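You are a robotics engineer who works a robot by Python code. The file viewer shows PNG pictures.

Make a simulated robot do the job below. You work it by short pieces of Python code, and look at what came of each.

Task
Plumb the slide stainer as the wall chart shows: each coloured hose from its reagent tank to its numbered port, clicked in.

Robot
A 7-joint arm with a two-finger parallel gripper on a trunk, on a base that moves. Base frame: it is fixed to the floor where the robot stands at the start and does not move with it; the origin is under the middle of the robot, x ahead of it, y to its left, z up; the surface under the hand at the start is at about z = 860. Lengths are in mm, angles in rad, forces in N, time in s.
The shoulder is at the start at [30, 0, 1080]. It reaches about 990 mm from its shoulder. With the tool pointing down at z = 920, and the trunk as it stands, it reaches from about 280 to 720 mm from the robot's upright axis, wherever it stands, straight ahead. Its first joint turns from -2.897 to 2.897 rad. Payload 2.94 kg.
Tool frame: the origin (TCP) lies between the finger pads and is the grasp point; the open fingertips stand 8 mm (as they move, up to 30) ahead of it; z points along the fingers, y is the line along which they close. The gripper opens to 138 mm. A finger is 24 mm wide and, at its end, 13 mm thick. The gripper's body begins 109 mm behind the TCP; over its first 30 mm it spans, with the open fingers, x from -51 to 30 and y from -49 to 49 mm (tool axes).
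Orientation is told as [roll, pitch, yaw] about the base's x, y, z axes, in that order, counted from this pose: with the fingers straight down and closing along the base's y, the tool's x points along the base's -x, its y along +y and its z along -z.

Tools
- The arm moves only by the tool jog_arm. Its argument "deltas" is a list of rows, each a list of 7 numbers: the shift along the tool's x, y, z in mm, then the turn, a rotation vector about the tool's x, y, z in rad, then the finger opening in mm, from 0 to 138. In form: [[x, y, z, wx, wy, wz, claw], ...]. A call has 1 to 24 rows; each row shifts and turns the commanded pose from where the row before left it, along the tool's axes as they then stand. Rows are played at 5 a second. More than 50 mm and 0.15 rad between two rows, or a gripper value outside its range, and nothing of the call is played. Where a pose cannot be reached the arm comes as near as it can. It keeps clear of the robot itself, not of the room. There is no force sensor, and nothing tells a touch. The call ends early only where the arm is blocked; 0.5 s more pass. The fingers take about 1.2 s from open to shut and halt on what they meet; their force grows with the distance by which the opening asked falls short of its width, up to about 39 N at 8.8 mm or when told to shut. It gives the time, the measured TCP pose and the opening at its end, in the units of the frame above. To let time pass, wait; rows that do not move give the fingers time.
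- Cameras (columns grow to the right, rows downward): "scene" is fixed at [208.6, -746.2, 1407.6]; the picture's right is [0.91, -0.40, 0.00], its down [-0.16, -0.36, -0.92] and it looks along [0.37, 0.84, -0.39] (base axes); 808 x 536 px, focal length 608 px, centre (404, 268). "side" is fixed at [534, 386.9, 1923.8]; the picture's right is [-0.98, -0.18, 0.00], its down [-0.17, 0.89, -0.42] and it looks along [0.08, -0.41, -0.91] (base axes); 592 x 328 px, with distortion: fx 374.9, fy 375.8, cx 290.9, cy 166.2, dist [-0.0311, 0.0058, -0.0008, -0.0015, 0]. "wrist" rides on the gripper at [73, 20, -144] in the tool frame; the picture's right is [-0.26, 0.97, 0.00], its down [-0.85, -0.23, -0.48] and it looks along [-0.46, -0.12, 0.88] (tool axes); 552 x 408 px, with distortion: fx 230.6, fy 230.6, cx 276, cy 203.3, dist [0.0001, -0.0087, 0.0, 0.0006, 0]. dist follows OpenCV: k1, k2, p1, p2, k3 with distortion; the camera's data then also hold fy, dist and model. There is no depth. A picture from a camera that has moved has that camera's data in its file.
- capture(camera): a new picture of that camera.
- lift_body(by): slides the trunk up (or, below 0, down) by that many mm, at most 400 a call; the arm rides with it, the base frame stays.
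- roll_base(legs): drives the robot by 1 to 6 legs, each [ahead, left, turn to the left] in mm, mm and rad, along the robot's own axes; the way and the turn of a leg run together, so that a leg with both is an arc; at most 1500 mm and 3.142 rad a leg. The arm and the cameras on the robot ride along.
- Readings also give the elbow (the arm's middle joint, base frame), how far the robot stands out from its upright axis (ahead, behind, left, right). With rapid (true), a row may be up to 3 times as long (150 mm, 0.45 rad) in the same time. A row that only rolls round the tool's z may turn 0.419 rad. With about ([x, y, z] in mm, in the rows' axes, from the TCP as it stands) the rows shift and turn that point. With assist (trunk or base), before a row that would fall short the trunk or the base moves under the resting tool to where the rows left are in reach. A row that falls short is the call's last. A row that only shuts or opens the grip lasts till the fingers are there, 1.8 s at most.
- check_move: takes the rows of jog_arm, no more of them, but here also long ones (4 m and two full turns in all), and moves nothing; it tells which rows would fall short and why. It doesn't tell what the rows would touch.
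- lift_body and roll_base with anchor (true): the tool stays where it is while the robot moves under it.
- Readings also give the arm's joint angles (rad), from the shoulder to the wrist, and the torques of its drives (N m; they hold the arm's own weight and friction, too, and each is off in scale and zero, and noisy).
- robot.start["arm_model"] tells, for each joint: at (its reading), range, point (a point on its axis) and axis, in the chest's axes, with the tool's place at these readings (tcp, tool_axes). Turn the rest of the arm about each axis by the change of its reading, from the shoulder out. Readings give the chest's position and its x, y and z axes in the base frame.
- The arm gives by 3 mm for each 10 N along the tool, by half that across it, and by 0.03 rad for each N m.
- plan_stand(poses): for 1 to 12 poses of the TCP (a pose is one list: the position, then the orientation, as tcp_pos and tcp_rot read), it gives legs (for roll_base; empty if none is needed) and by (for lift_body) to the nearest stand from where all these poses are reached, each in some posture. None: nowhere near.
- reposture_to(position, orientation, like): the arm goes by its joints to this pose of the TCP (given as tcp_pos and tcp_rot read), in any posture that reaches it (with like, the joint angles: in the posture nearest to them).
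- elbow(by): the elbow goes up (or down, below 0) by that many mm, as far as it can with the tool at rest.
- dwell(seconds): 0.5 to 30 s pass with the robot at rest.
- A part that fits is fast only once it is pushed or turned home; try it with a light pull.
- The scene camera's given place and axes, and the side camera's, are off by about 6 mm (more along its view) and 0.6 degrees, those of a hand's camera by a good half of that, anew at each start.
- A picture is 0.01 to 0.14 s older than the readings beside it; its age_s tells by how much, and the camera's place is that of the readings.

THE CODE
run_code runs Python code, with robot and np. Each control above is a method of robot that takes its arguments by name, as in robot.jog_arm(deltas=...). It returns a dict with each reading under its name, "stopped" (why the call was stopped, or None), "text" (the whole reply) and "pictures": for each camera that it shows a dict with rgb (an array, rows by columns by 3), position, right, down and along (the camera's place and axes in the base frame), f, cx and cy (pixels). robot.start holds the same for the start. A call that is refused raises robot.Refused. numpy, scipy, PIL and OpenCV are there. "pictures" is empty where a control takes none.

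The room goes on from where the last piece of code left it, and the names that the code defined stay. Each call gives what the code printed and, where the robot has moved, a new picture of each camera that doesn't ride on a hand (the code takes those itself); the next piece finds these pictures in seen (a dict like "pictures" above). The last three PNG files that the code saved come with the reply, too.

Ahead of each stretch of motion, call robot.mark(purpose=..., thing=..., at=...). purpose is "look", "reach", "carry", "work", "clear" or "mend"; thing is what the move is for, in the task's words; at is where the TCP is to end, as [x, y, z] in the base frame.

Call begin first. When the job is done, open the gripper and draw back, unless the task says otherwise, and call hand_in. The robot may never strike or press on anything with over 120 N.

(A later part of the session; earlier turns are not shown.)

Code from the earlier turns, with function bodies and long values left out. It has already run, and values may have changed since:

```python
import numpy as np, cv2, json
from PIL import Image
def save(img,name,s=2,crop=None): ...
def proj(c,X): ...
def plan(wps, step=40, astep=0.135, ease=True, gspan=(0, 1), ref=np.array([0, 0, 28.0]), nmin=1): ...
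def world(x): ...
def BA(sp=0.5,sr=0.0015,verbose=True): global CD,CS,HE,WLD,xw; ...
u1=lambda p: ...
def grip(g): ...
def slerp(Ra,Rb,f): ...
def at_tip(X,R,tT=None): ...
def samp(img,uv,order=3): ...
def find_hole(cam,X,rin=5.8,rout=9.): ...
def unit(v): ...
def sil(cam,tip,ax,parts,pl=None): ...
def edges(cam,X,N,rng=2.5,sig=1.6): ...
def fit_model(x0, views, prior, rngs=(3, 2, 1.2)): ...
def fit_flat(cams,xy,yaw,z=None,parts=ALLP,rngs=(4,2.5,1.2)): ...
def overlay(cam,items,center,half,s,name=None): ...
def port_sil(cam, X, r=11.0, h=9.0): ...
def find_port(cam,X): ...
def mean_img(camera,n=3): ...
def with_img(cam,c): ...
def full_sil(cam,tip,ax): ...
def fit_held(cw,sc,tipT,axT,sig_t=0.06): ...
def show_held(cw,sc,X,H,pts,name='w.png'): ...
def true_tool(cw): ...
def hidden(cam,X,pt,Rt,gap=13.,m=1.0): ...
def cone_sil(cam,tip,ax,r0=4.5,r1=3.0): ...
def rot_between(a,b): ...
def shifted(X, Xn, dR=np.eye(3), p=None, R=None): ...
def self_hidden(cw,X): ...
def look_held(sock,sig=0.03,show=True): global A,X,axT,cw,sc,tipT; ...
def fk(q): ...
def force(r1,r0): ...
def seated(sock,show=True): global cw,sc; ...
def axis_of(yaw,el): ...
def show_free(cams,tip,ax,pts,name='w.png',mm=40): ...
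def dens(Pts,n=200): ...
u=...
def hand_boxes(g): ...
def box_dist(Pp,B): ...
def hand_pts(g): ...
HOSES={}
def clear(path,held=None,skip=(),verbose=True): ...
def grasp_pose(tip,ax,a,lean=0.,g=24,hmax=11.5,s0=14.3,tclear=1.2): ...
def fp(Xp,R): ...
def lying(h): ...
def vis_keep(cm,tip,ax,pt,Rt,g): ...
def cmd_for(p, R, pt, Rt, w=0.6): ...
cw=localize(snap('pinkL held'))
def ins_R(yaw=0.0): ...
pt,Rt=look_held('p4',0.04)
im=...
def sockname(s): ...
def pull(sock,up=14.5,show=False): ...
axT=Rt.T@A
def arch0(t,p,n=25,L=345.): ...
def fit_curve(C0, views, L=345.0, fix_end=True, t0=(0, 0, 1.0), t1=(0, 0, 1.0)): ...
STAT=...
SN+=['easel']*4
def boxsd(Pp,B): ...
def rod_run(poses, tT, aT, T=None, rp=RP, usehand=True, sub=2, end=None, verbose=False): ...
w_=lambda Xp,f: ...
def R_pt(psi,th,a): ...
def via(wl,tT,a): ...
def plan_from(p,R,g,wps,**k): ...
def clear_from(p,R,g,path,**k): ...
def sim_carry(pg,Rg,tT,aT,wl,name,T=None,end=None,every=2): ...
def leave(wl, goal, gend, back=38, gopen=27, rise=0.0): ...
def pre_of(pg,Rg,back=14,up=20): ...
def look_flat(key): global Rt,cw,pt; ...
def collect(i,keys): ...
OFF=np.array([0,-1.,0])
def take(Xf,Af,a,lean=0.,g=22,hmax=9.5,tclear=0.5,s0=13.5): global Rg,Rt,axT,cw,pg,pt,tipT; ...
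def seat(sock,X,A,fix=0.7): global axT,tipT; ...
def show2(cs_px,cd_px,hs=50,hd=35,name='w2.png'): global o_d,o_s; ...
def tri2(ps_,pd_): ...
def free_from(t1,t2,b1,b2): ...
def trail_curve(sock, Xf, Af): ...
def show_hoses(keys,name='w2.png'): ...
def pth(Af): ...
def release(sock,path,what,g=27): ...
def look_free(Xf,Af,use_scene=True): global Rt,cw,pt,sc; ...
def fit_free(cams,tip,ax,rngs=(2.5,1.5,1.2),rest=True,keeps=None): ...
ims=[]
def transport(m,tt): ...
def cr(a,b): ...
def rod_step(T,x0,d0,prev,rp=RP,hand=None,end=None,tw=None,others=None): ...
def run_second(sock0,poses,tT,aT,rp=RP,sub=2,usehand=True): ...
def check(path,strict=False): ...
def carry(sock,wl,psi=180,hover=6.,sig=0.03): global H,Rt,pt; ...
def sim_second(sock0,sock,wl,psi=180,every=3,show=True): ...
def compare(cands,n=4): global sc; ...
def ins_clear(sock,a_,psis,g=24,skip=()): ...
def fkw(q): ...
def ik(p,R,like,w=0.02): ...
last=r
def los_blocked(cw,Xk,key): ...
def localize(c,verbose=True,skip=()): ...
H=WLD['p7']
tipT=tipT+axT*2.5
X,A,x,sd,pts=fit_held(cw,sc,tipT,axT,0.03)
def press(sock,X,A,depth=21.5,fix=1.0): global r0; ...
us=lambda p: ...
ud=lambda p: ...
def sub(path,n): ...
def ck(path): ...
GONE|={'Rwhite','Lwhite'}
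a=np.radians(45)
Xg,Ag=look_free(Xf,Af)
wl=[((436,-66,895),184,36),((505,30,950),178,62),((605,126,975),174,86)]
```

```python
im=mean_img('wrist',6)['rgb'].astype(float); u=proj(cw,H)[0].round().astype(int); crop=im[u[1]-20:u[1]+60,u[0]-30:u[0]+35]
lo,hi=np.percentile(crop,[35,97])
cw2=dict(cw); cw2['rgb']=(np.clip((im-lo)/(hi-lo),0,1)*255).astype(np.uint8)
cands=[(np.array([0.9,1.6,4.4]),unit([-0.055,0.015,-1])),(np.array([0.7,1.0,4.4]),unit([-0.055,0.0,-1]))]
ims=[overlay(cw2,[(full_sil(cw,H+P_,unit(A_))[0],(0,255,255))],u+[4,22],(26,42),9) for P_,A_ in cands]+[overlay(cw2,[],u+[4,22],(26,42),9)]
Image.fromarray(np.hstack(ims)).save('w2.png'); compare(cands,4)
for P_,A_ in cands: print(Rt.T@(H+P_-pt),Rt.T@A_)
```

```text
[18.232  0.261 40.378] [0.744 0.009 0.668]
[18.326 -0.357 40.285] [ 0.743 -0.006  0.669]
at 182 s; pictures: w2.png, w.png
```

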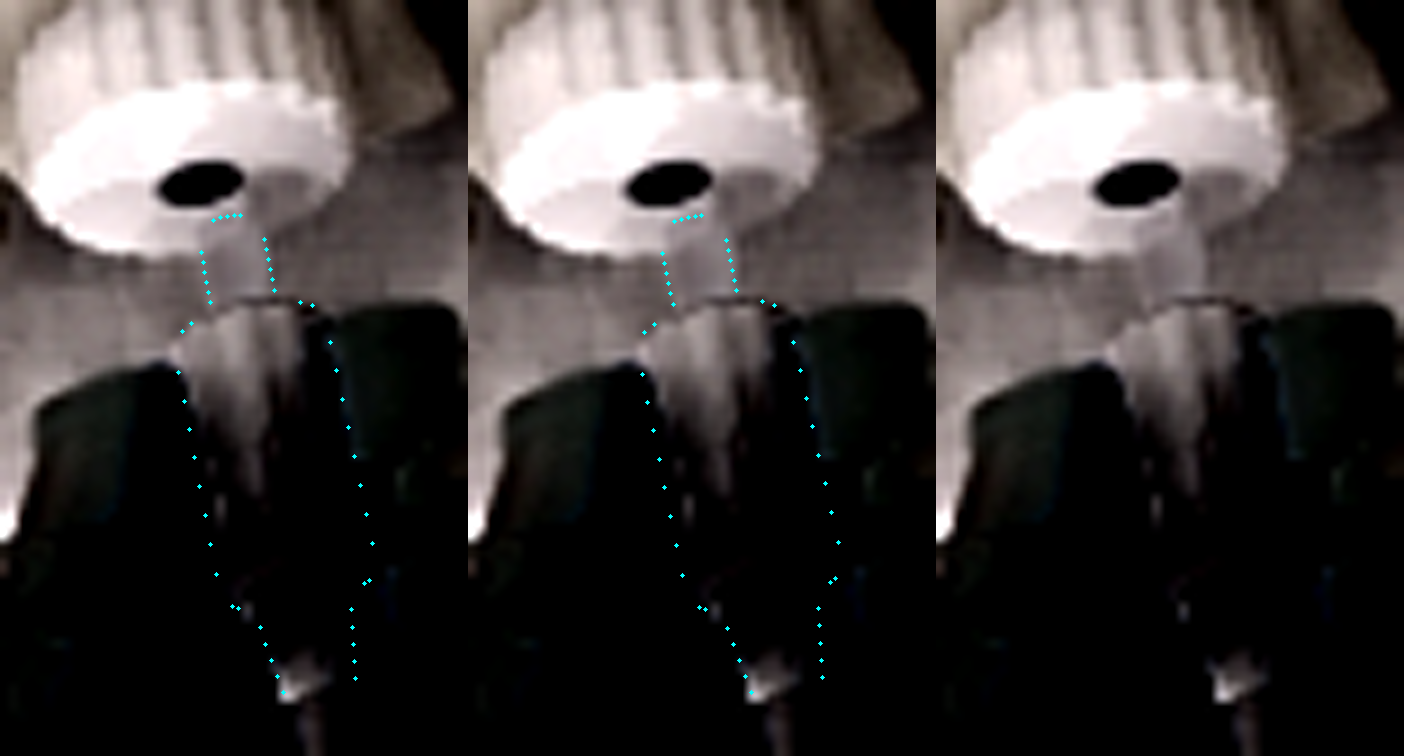

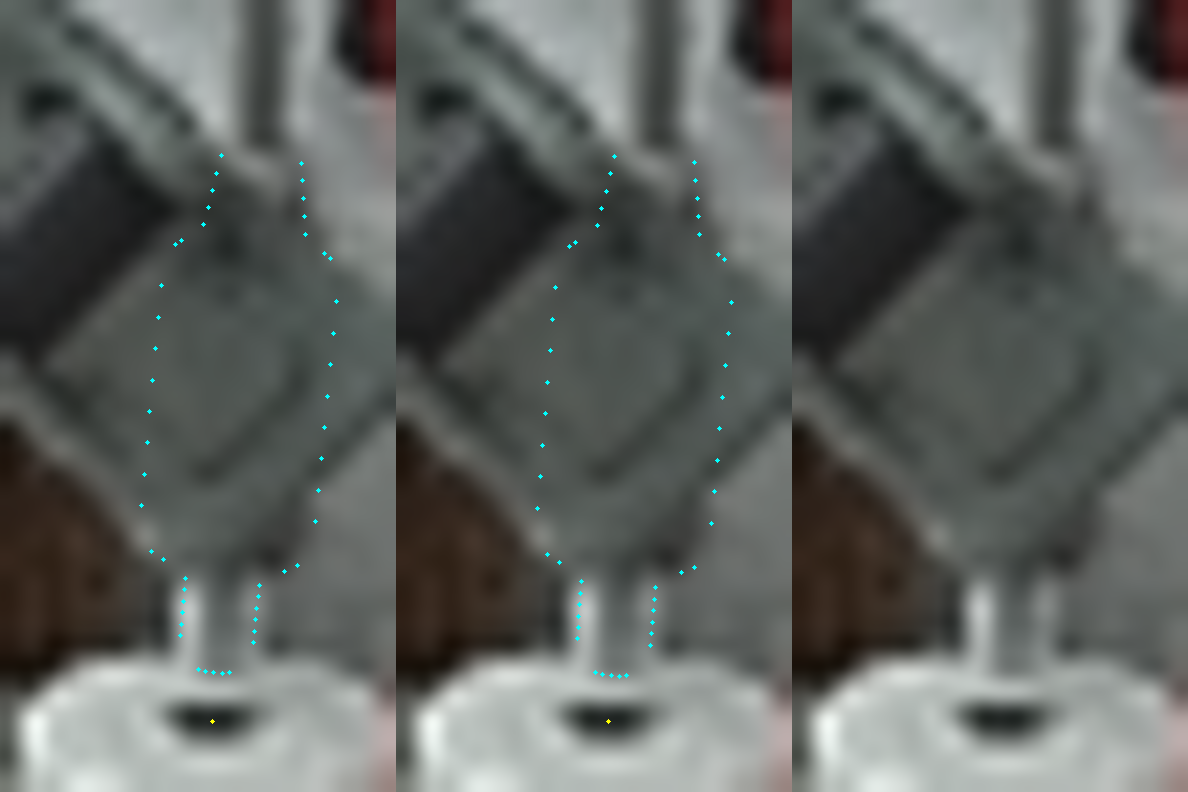

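```python
seat('t3',H+[0.7,1.25,4.5],unit([-0.055,0.005,-1]))
```

```text
t 183.8 n 6 tcp [629.8 132.7 976.7] err [-0.8 -0.9  8.4] [ 0.003 -0.016 -0.   ] gap 12.5 stop None chest 1079.8
force [-2.   2.8 17.6]
t3 tip by tool [ -0.3  -0.4 -10.6] tool-cmd [ 2.1 -0.4  8.8]
t 184.5 n 2 tcp [630.2 132.9 977.9] err [-0.9 -0.7 -4.9] [-0.     0.009 -0.001] gap 12.5 stop None chest 1079.1
force [ 0.6  2.3 -4.5]
t3 tip by tool [  0.   -0.5 -10.7] tool-cmd [ 2.9 -0.2 -5.3]
HOLDS
at 184 s; pictures: scene, side, w.png
```

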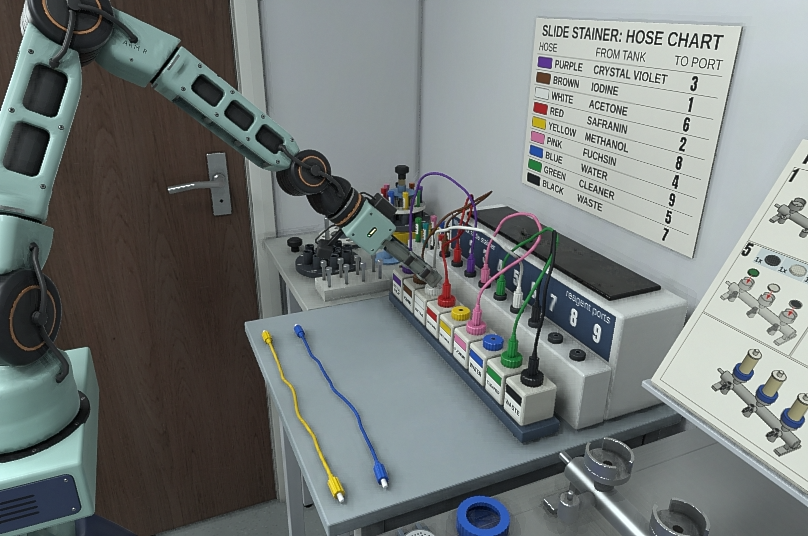

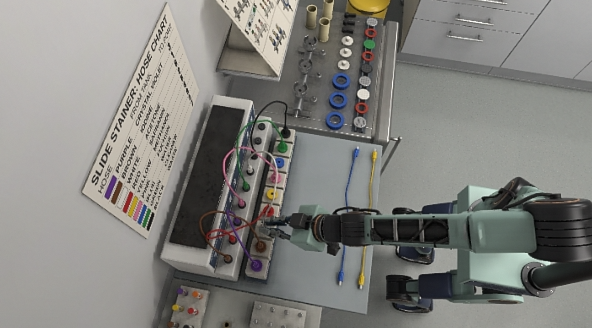

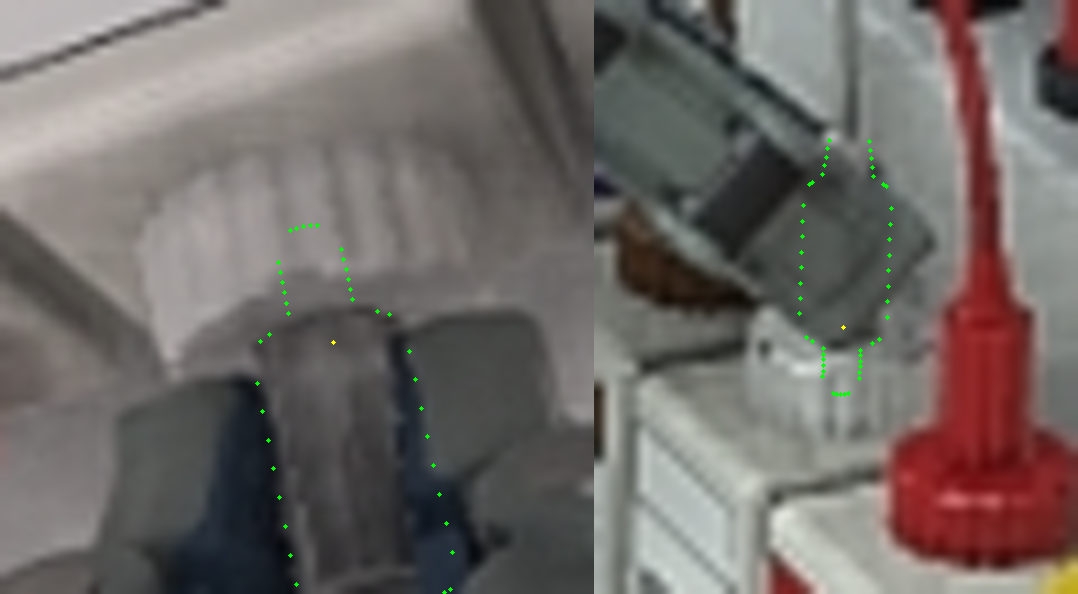

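```python
sc=with_img(CS,mean_img('scene',4)); sd_=with_img(CD,mean_img('side',4))
save(sc['rgb'],'sc.png',6,(410,160,610,390)); save(sd_['rgb'],'sd.png',8,(190,90,320,280))
```

```text
at 184 s; pictures: sc.png, sd.png
```

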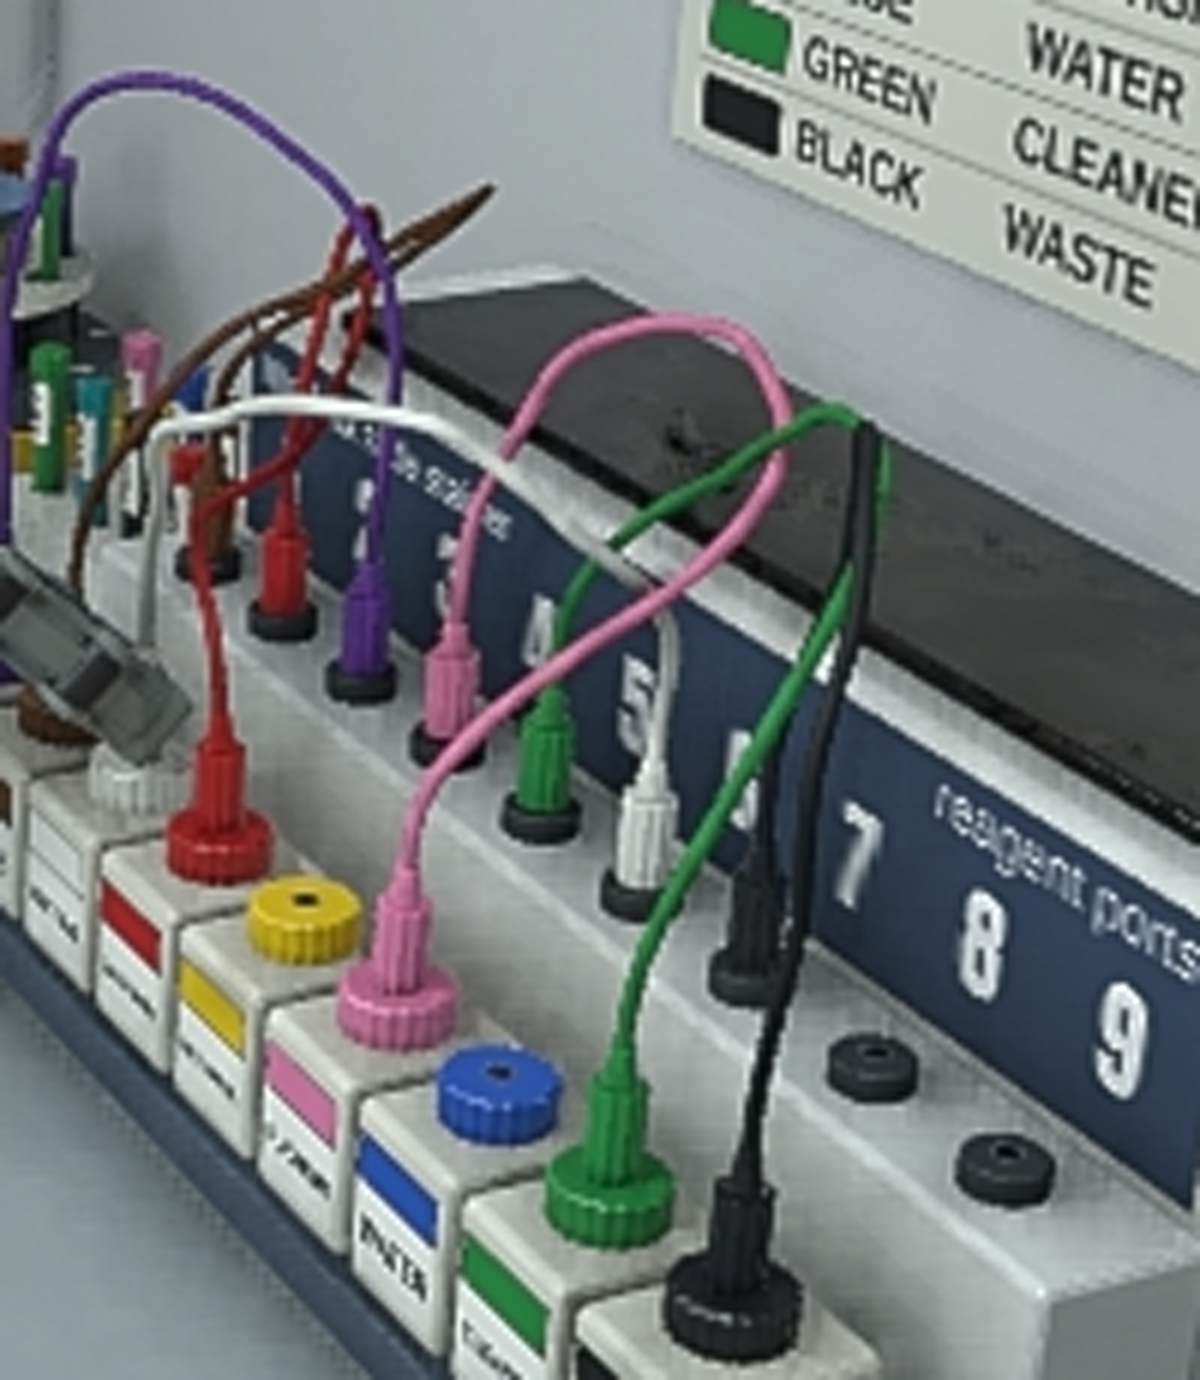

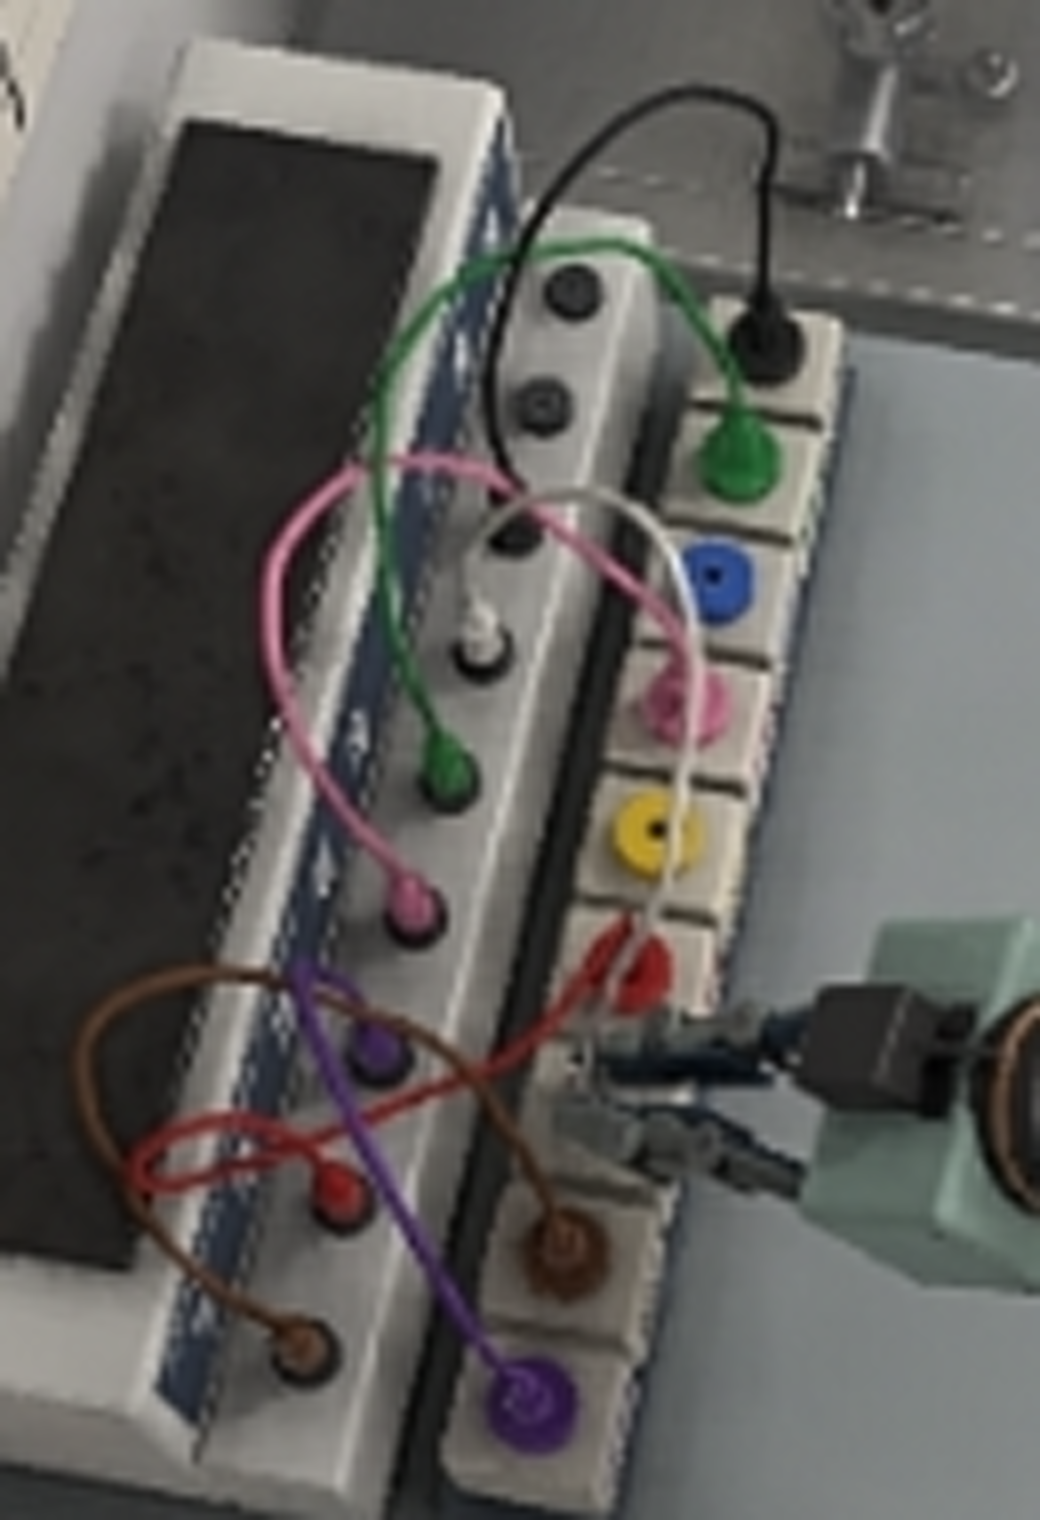

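```python
def trace(k,t,p,s_,d_): HOSES[k]=dens(fit_curve(arch0(t,p,13),[(sc,us(s_)),(sd_,ud(d_))]),70); print(k,HOSES[k][::7].round(0).tolist())
trace('green','t8','p5',[(622,1040),(635,975),(665,905),(710,830),(760,745),(805,665),(845,590),(875,525),(885,470),(865,425),(835,412),(780,440),(720,470),(655,510),(600,560),(568,615),(555,680)],
 [(742,410),(722,350),(690,300),(650,257),(600,246),(540,252),(480,272),(425,315),(388,375),(378,450),(380,530),(390,610),(410,680),(435,730)])
trace('black','t9','p7',[(750,1150),(762,1075),(785,1000),(802,920),(808,830),(822,740),(845,660),(865,580),(872,500),(866,428),(858,490),(848,560),(820,660),(785,720),(768,780),(762,850)],
 [(765,295),(765,230),(768,170),(770,125),(745,100),(700,92),(655,105),(600,145),(550,200),(515,265),(495,335),(488,405),(502,470)])
trace('pink','t6','p4',[(408,860),(422,795),(465,735),(530,690),(600,640),(670,595),(735,535),(778,470),(782,410),(760,360),(715,328),(665,324),(600,338),(555,370),(515,440),(478,505),(462,570),(455,625)],
 [(682,640),(640,600),(590,560),(530,505),(480,470),(420,460),(360,470),(305,510),(275,570),(270,640),(290,720),(335,800),(395,870)])
trace('white','t3','p6',[(146,630),(152,550),(152,470),(160,432),(210,420),(265,405),(330,406),(410,420),(480,455),(560,520),(620,565),(665,620),(668,670),(655,750)],
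 [(480,600),(478,550),(520,510),(575,492),(630,505),(672,560),(693,640),(695,730),(680,820),(655,910),(610,985)])
show_hoses(['green','black','pink','white'])
for a_ in (45,50,55): ins_clear('p8',np.radians(a_),[140,145,148,152,245,250])
for a_ in (45,52,60): ins_clear('t5',np.radians(a_),[165,180,195])
```

```text
green [[651.0, -119.0, 981.0], [656.0, -122.0, 1016.0], [670.0, -125.0, 1048.0], [692.0, -120.0, 1075.0], [716.0, -104.0, 1093.0], [737.0, -77.0, 1103.0], [747.0, -45.0, 1098.0], [746.0, -15.0, 1078.0], [738.0, 10.0, 1056.0], [728.0, 27.0, 1027.0]]
black [[651.0, -169.0, 981.0], [651.0, -174.0, 1016.0], [650.0, -179.0, 1051.0], [654.0, -176.0, 1085.0], [667.0, -162.0, 1114.0], [686.0, -137.0, 1129.0], [706.0, -109.0, 1120.0], [719.0, -90.0, 1094.0], [725.0, -78.0, 1061.0], [724.0, -71.0, 1027.0]]
pink [[651.0, -18.0, 981.0], [663.0, -22.0, 1014.0], [687.0, -30.0, 1037.0], [715.0, -38.0, 1057.0], [743.0, -30.0, 1075.0], [761.0, -4.0, 1090.0], [765.0, 30.0, 1096.0], [755.0, 62.0, 1086.0], [740.0, 79.0, 1060.0], [729.0, 83.0, 1027.0]]
white [[650.0, 132.0, 981.0], [647.0, 124.0, 1015.0], [638.0, 107.0, 1044.0], [630.0, 83.0, 1067.0], [628.0, 52.0, 1083.0], [636.0, 20.0, 1095.0], [654.0, -10.0, 1096.0], [678.0, -28.0, 1080.0], [704.0, -31.0, 1056.0], [720.0, -25.0, 1026.0]]
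p8 a 45 psi 140  | machine 9 ['pink -1(b8,n2)', 'green 6(b11,n0)', 'black 1(b6,n0)', 'white -13(b0,n19)'] | machine 9 ['pink 6(b7,n0)', 'green 2(b11,n0)', 'black 0(b6,n1)', 'white -13(b0,n17)']
p8 a 45 psi 145  | machine 10 ['pink 5(b8,n0)', 'green 2(b11,n0)', 'black 3(b6,n0)', 'white -4(b0,n9)'] | machine 10 ['green 0(b11,n2)', 'black 2(b6,n0)', 'white -4(b0,n9)']
p8 a 45 psi 148  | machine 11 ['green 0(b11,n1)', 'black 5(b6,n0)', 'white 0(b0,n0)'] | machine 11 ['green -2(b11,n4)', 'black 3(b6,n0)', 'white 0(b0,n0)']
p8 a 45 psi 152  | machine 12 ['green -3(b11,n7)', 'black 7(b6,n0)', 'white 7(b0,n0)'] | machine 12 ['green -5(b11,n7)', 'black 5(b6,n0)', 'white 7(b0,n0)']
p8 a 45 psi 245  | machine 4 ['black -7(b0,n15)'] | machine 4 ['black -4(b8,n8)']
p8 a 45 psi 250  | machine 1 ['black -5(b0,n7)'] | machine 1 ['black -1(b9,n1)']
p8 a 50 psi 140  | machine 9 ['pink -2(b8,n4)', 'green 7(b11,n0)', 'black 1(b6,n0)', 'white -13(b0,n16)'] | machine 9 ['pink 4(b7,n0)', 'green 4(b11,n0)', 'black 0(b6,n0)', 'white -13(b0,n18)']
p8 a 50 psi 145  | machine 10 ['pink 3(b8,n0)', 'green 3(b11,n0)', 'black 4(b6,n0)', 'white -4(b0,n9)'] | machine 10 ['green 0(b11,n0)', 'black 2(b6,n0)', 'white -4(b0,n9)']
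p8 a 50 psi 148  | machine 11 ['pink 8(b8,n0)', 'green 0(b11,n0)', 'black 5(b6,n0)', 'white 0(b0,n0)'] | machine 11 ['green -1(b11,n3)', 'black 4(b6,n0)', 'white 0(b0,n0)']
p8 a 50 psi 152  | machine 12 ['green -2(b11,n7)', 'black 7(b6,n0)', 'white 7(b0,n0)'] | machine 12 ['green -4(b11,n7)', 'black 6(b6,n0)', 'white 7(b0,n0)']
p8 a 50 psi 245  | machine 4 ['black -3(b8,n9)'] | machine 4 ['black -4(b8,n7)']
p8 a 50 psi 250  | machine 2 ['black 0(b0,n0)'] | machine 2 ['black 2(b8,n0)']
p8 a 55 psi 140  | machine 9 ['pink -4(b8,n5)', 'green 8(b11,n0)', 'black 1(b6,n0)', 'white -13(b0,n15)'] | machine 9 ['pink 2(b7,n0)', 'green 5(b11,n0)', 'black 0(b6,n0)', 'white -13(b0,n13)']
p8 a 55 psi 145  | machine 10 ['pink 2(b8,n0)', 'green 4(b11,n0)', 'black 4(b6,n0)', 'white -4(b0,n9)'] | machine 10 ['pink 9(b7,n0)', 'green 1(b11,n0)', 'black 3(b6,n0)', 'white -4(b0,n6)']
p8 a 55 psi 148  | machine 11 ['pink 6(b8,n0)', 'green 1(b11,n0)', 'black 5(b6,n0)', 'white 0(b0,n0)'] | machine 11 ['green -1(b11,n2)', 'black 4(b6,n0)', 'white 0(b0,n0)']
p8 a 55 psi 152  | machine 12 ['green -2(b11,n7)', 'black 7(b6,n0)', 'white 7(b0,n0)'] | machine 12 ['green -3(b11,n7)', 'black 6(b6,n0)', 'white 7(b0,n0)']
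p8 a 55 psi 245  | machine 4 ['black -3(b8,n4)'] | machine 4 ['black -3(b8,n5)']
p8 a 55 psi 250  | machine 3 ['black 3(b8,n0)'] | machine 3 ['black 3(b8,n0)']
t5 a 45 psi 165  | cap4 9 [] | cap4 22 []
t5 a 45 psi 180  | cap6 9 [] | cap6 22 []
t5 a 45 psi 195  | cap6 7 [] | cap6 21 []
t5 a 52 psi 165  | cap4 9 [] | cap4 22 []
t5 a 52 psi 180  | cap6 9 [] | cap6 22 []
t5 a 52 psi 195  | cap6 7 [] | cap6 21 []
t5 a 60 psi 165  | cap4 10 [] | cap4 23 []
t5 a 60 psi 180  | cap6 9 [] | cap6 22 []
t5 a 60 psi 195  | cap6 8 [] | cap6 22 []
at 184 s; pictures: w2.png
```

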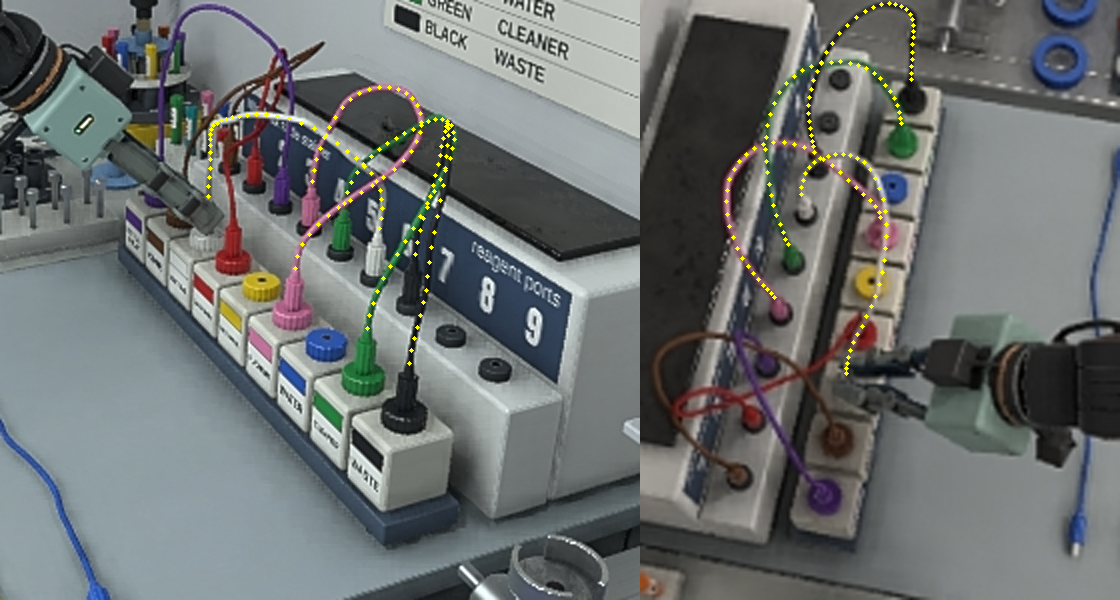

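```python
a=np.radians(52)
pg,Rg,tT,aT,h=grasp_pose(WLD['Lyellow'],[0,1.,0],a,0,g=22,s0=14,hmax=8,tclear=0.3); print(pg,h)
path=leave([((540,145,1010),160,72),((425,180,960),118,28)],(pre_of(pg,Rg),Rg),22,back=45)
clear(path); check(path)
wl=[((372,220,890),92,8),((440,150,975),112,45),((550,20,1015),138,78),((655,-76,1000),149,90),((708,-109,980),149,90)]
o,T=sim_carry(pg,Rg,tT,aT,wl+[(WLD['p8']+[0,0,6],149,90)],'yellow')
cpath=plan_from(pg,Rg,0,via(wl+[(WLD['p8']+[0,0,6],149,90)],tT,a)); cpath+=[(cpath[-1][0]-[0,0,27],cpath[-1][1],0)]
print(ck(sub(path,12)+[(pg,Rg,0)]+sub(cpath,12)[1:]))
```

```text
[366.603 189.343 889.514] 6.000000000000007
 static: 15 37 64 83 97 109 120 128 130 123 113 104 94 82 68 53 37 31
 hoses: 11 19 44 68 88 105 119 132 126 116 106 96 84 71 57 42 26 21
18 every row is in reach
 static: 8(table) 26 47 65 81 96 108 119 129 138 133 120 99 77 61 53 40 21 13 -4(ledge)
 hoses: 29 31 44 63 82 100 116 127 128 109 90 72 55 44 35 27 14 3(green:11) 2(white:0) 2(white:0)
0 [367. 229. 867.] far tip [ 367. -207.  867.] [ 0.   -1.    0.04] top [ 367. -205.  867.] []
2 [375. 216. 898.] far tip [ 367. -214.  868.] [ 0.01 -1.    0.04] top [379. 151. 909.] []
4 [395. 194. 933.] far tip [ 360. -213.  867.] [-0.19 -0.98  0.04] top [406. 130. 957.] []
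6 [423. 167. 963.] far tip [ 359. -208.  865.] [-0.36 -0.93 -0.07] top [439. 111. 999.] [(24, 'blue')]
8 [455. 134. 984.] far tip [ 361. -200.  863.] [-0.52 -0.81 -0.26] top [ 475.   66. 1032.] [(24, 'blue')]
10 [ 491.   88. 1003.] far tip [ 368. -191.  862.] [-0.66 -0.65 -0.38] top [ 510.   32. 1062.] [(21, 'blue')]
12 [ 535.   37. 1014.] far tip [ 378. -184.  861.] [-0.73 -0.45 -0.52] top [ 543.  -11. 1084.] [(16, 'blue')]
14 [ 590.  -20. 1012.] far tip [ 378. -184.  861.] [-0.74 -0.31 -0.59] top [ 578.  -53. 1089.] [(16, 'blue')]
16 [ 651.  -73. 1001.] far tip [ 386. -181.  861.] [-0.77 -0.3  -0.56] top [ 621.  -86. 1079.] [(10, 'blue')]
18 [ 714. -113.  977.] far tip [ 415. -173.  862.] [-0.88 -0.18 -0.44] top [ 678. -120. 1055.] [(-2, 'blue'), (0, 'green')]
20 [ 724. -119.  952.] far tip [ 419. -173.  862.] [-0.91 -0.16 -0.37] top [ 675. -127. 1038.] [(-1, 'blue'), (0, 'green')]
every row is in reach
at 184 s; pictures: scene, side
```

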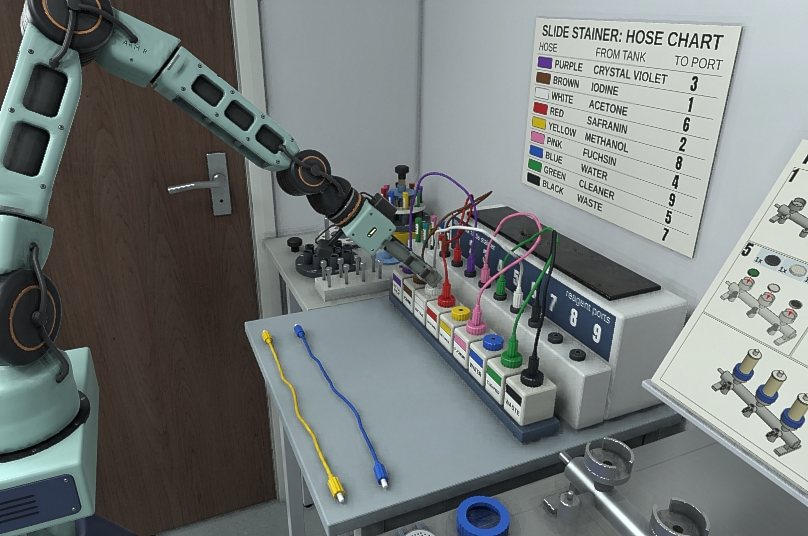

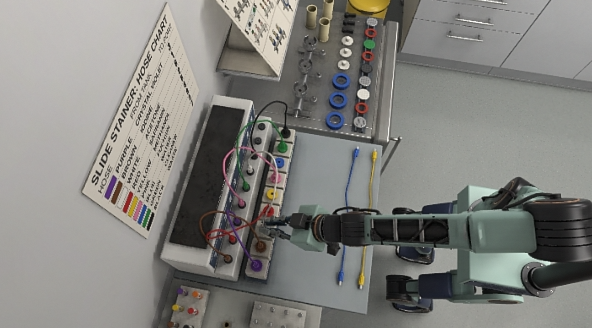

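```python
for wl in ([((374,230,890),92,8),((455,215,975),110,45),((555,70,1015),136,78),((655,-72,1000),149,90),((708,-109,980),149,90)],
           [((374,232,890),92,8),((465,225,985),110,48),((550,75,1020),136,80),((655,-72,1000),149,90),((708,-109,980),149,90)]):
    o,T=sim_carry(pg,Rg,tT,aT,wl+[(WLD['p8']+[0,0,6],149,90)],'yellow',every=3)
print(STAT[SN.index('table')] if 'table' in SN else SN)
```

```text
static: 8(table) 26 47 65 81 96 109 119 129 132 125 114 98 82 68 58 52 39 21 13 -4(ledge)
 hoses: 28 29 39 57 77 95 110 123 137 114 88 66 49 33 29 26 20 13 3(green:11) 2(white:0) 2(white:0)
0 [367. 229. 867.] far tip [ 367. -207.  867.] [ 0.   -1.    0.04] top [ 367. -205.  867.] []
3 [390. 228. 916.] far tip [ 363. -192.  868.] [-0.12 -0.99  0.05] top [396. 166. 933.] []
6 [437. 220. 963.] far tip [ 371. -156.  865.] [-0.36 -0.93 -0.07] top [ 451.  163. 1000.] [(16, 'blue')]
9 [487. 184. 994.] far tip [ 384. -128.  862.] [-0.56 -0.76 -0.33] top [ 505.  122. 1048.] [(13, 'blue')]
12 [ 542.   91. 1014.] far tip [ 385. -126.  861.] [-0.76 -0.41 -0.51] top [ 551.   43. 1084.] [(14, 'blue')]
15 [ 605.   -9. 1010.] far tip [ 385. -125.  861.] [-0.8  -0.02 -0.6 ] top [ 590.  -42. 1090.] [(15, 'blue')]
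18 [684. -94. 991.] far tip [ 391. -125.  861.] [-0.86 -0.09 -0.51] top [ 651.  -97. 1069.] [(9, 'blue')]
21 [ 724. -119.  952.] far tip [ 414. -124.  862.] [-0.93 -0.01 -0.37] top [ 674. -120. 1039.] [(-1, 'blue'), (0, 'green')]
 static: 8(table) 27 49 68 87 103 117 127 137 135 130 119 104 88 72 60 53 40 21 13 -4(ledge)
 hoses: 28 29 41 61 83 102 118 132 135 117 91 69 51 36 30 29 21 13 3(green:11) 2(white:0) 2(white:0)
0 [367. 229. 867.] far tip [ 367. -207.  867.] [ 0.   -1.    0.04] top [ 367. -205.  867.] []
3 [391. 232. 919.] far tip [ 364. -188.  868.] [-0.13 -0.99  0.04] top [398. 169. 936.] []
6 [444. 228. 971.] far tip [ 375. -143.  865.] [-0.37 -0.92 -0.12] top [ 457.  172. 1008.] [(15, 'blue')]
9 [ 491.  198. 1001.] far tip [ 392. -109.  862.] [-0.54 -0.76 -0.36] top [ 509.  137. 1057.] [(10, 'blue')]
12 [ 539.   95. 1019.] far tip [ 392. -108.  861.] [-0.78 -0.33 -0.54] top [ 548.   50. 1092.] [(10, 'blue')]
15 [ 602.   -7. 1013.] far tip [ 392. -107.  861.] [-0.78  0.13 -0.61] top [ 588.  -40. 1093.] [(12, 'blue')]
18 [683. -93. 991.] far tip [ 392. -107.  861.] [-0.86 -0.04 -0.52] top [ 647.  -95. 1071.] [(9, 'blue')]
21 [ 724. -119.  952.] far tip [ 415. -109.  862.] [-0.93  0.06 -0.37] top [ 674. -118. 1039.] [(0, 'blue'), (1, 'green')]
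[[ 344.    -228.     700.   ]
 [ 900.     292.     860.007]]
at 184 s; pictures: none, as the robot has not moved
```

```python
wl=[((374,231,890),92,8),((460,220,980),110,46),((553,72,1017),136,79),((655,-72,1000),149,90),((708,-109,980),149,90)]
check(path,True)
release('t3',path,"yellow hose's plug"); print(last['joint angles'])
CUR='yellow'
Xf,Af=look_flat('Lyellow')
```

```text
18 every row is in reach
t 185.0 n 1 tcp [629.4 131.6 981.1] err [-1.7 -2.  -1.7] [-0.004  0.001 -0.004] gap 27.6 stop None chest 1080.1
t 189.1 n 18 tcp [367.3 180.2 919.1] err [ 0.7 -1.5 -1.4] [-0.004 -0.002 -0.003] gap 22.0 stop None chest 1080.6
[-0.862, 0.408, -0.915, 2.342, 1.237, 1.073, 0.621]
no landmarks
Lyellow [367.989 229.872 867.007] moved [1.4 0.6 0. ] [0.003 1.    0.   ] med 0.15 tool-cmd [ 1.5 -0.5 -0.9]
at 189 s; pictures: scene, side, w.png
```

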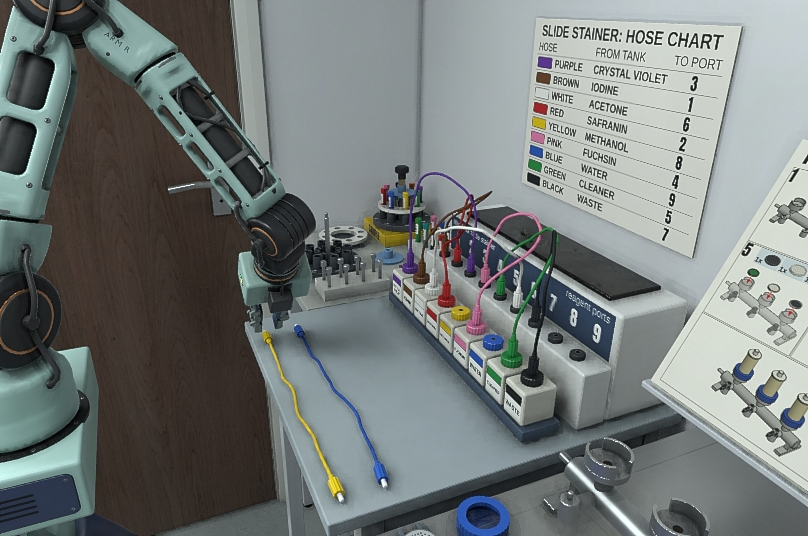

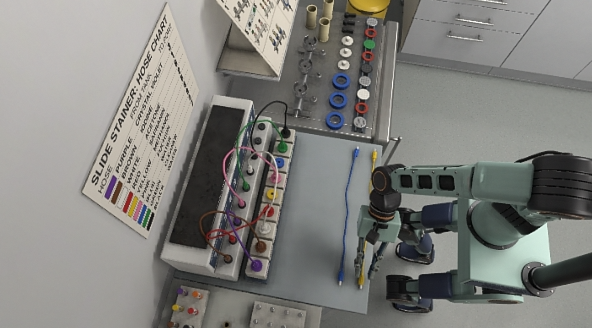

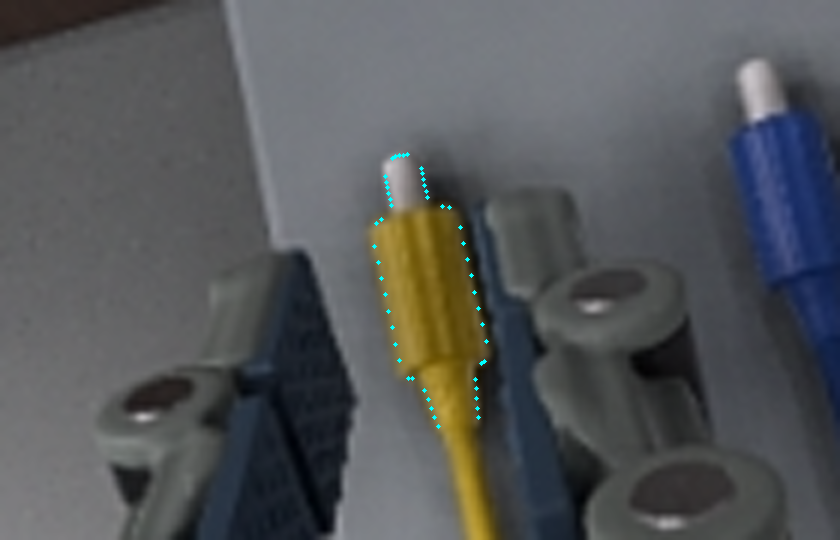

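```python
take(Xf,Af,a,g=22,hmax=8,tclear=0.5,s0=14); print(last['joint angles'],last['finger_gap'])
GONE|={'Ryellow','Lyellow'}; HOSES.pop('yellow',None)
path=plan([(p-OFF,R,g) for p,R,g in via(wl+[(WLD['p8']+[0,0,6],149,90)],tipT,np.arctan2(axT[0],axT[2]))]); clear(path,held=tipT); check(path)
```

```text
h 5.8
 static: 26 15 5(table) 1(table)
 hoses: 32 27 26 26
t 191.1 n 1 tcp [367.  189.6 888. ] err [ 0.2 -0.9 -2.4] [-0.001 -0.004 -0.001] gap 12.2 stop None chest 1080.6
no landmarks
in hand [19.9 -0.7 42.6] [0.786 0.005 0.618] planned [17.5  0.  42.5]
slip [-1.36 -0.13 -0.24  0.    0.01]
[-0.81, 0.504, -0.841, 2.344, 1.34, 1.08, 0.524] 12.2
 static: 8(table) 26 48 66 84 100 113 124 133 132 127 116 100 84 70 59 52 40 21 13
 hoses: 28 28 38 58 79 99 115 128 135 113 88 66 49 33 28 27 20 12 3(white:0) 1(white:0)
20 every row is in reach
at 191 s; pictures: scene, side, w.png
```

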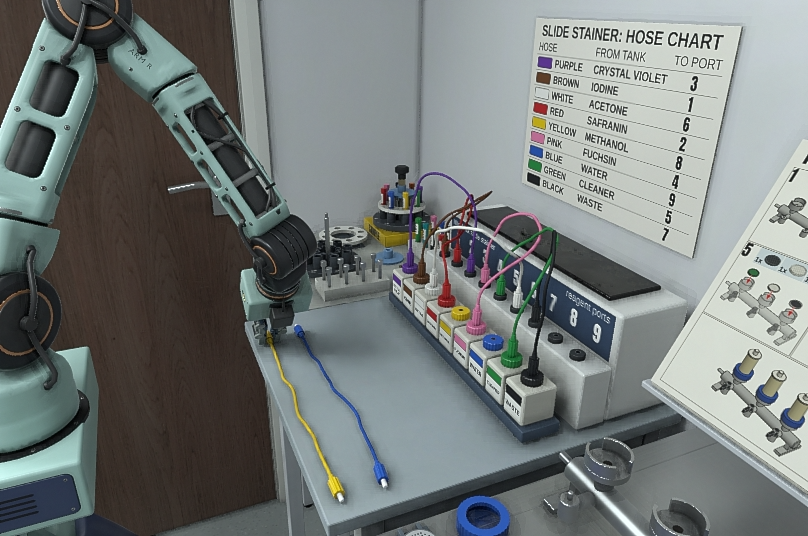

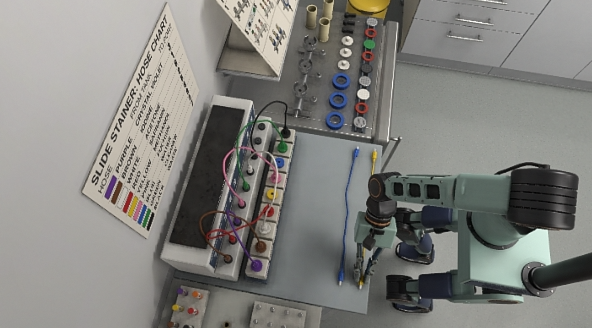

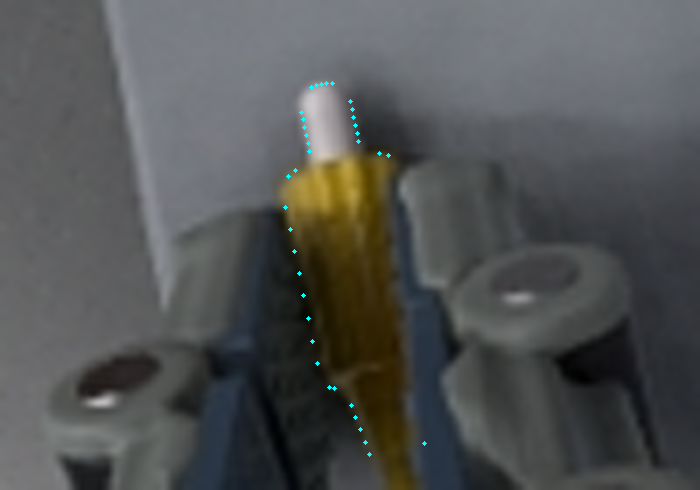

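```python
carry('p8',wl,psi=149,sig=0.03)
```

```text
static: 8(table) 26 48 66 84 100 113 124 133 132 127 116 100 84 70 59 52 40 21 13
 hoses: 28 28 38 58 79 99 115 128 135 113 88 66 49 33 28 27 20 12 3(white:0) 1(white:0)
20 every row is in reach
t 195.6 n 20 tcp [ 703.8 -109.  1009.4] err [-1.7 -2.3 -0.9] [-0.001 -0.001 -0.001] gap 12.6 stop None chest 1079.7
[-0.637, 0.665, -0.86, 1.78, -0.072, 0.098, 0.714]
loc t7:0.1 p8:0.1 p9:0.1 [ 0.289  1.618  0.971 -0.    -0.002 -0.   ]
p8 tip-hole [ 1.56 -3.49  5.56] axis [ 0.007 -0.002 -1.   ] slip [ 0.15 -0.2  -1.79 -0.01  0.  ] sd [0.15 0.01] tool-cmd [-0.  -3.3 -0.3]
by grasp [-0.03 -2.33  5.71] [ 0.001  0.001 -1.   ]
at 196 s; pictures: scene, side, w.png
```

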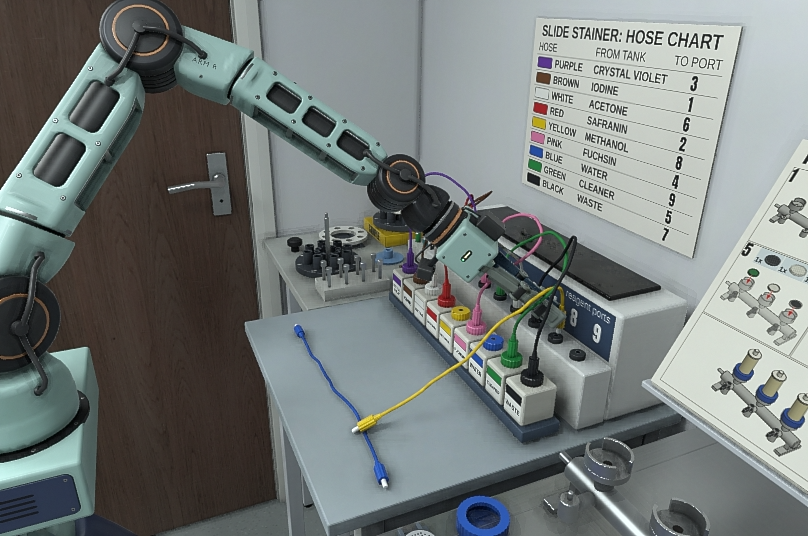

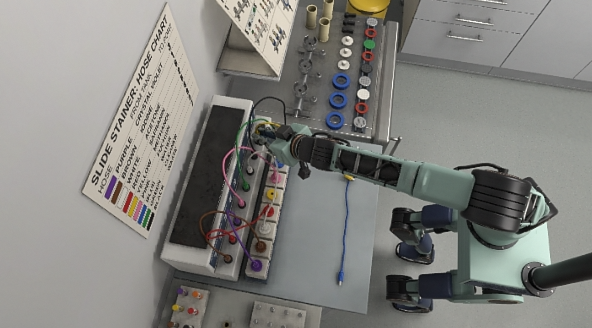

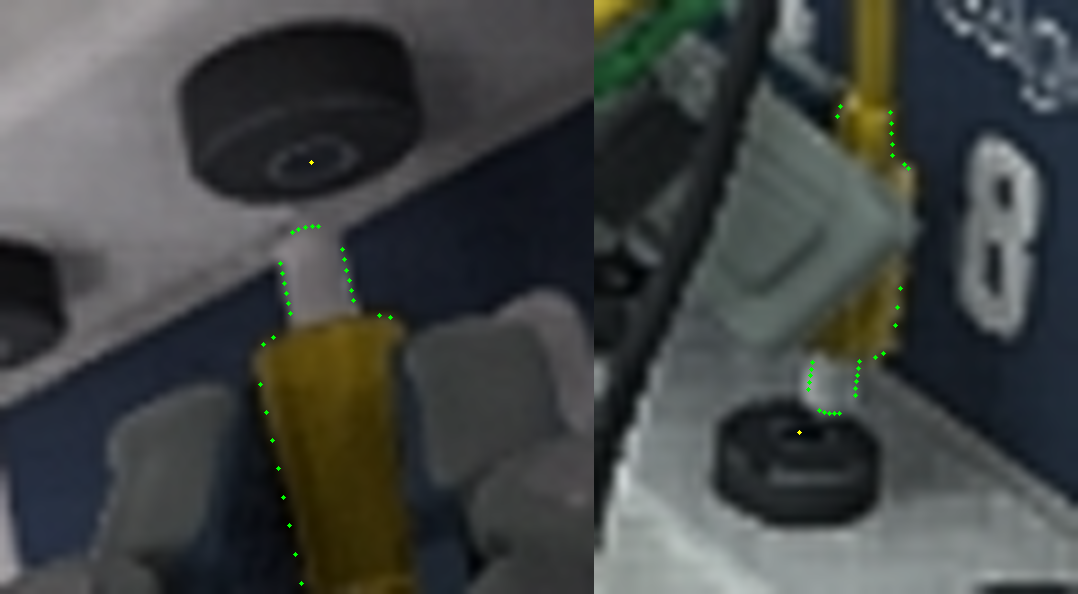

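```python
seat('p8',H+[1.35,-3.35,5.55],unit([0.0,0.0,-1]))
sc=with_img(CS,mean_img('scene',3)); sd_=with_img(CD,mean_img('side',3)); show2((372,420),(345,175))
```

```text
t 197.0 n 6 tcp [ 700.9 -105.9  993.2] err [-2.6 -2.5  9.9] [-0.006 -0.021 -0.002] gap 12.4 stop None chest 1078.9
force [-0.9  0.5 17. ]
p8 tip by tool [  0.8   0.  -11. ] tool-cmd [ 0.5 -3.   9.7]
t 197.7 n 2 tcp [ 702.3 -105.6  994.5] err [-1.7 -2.2 -3.3] [ 0.001  0.005 -0.005] gap 12.4 stop None chest 1080.8
force [ 0.9 -1.4 -4.1]
p8 tip by tool [ -0.5   0.9 -10.6] tool-cmd [-0.1 -2.4 -3.7]
HOLDS
at 198 s; pictures: scene, side, w.png, w2.png
```

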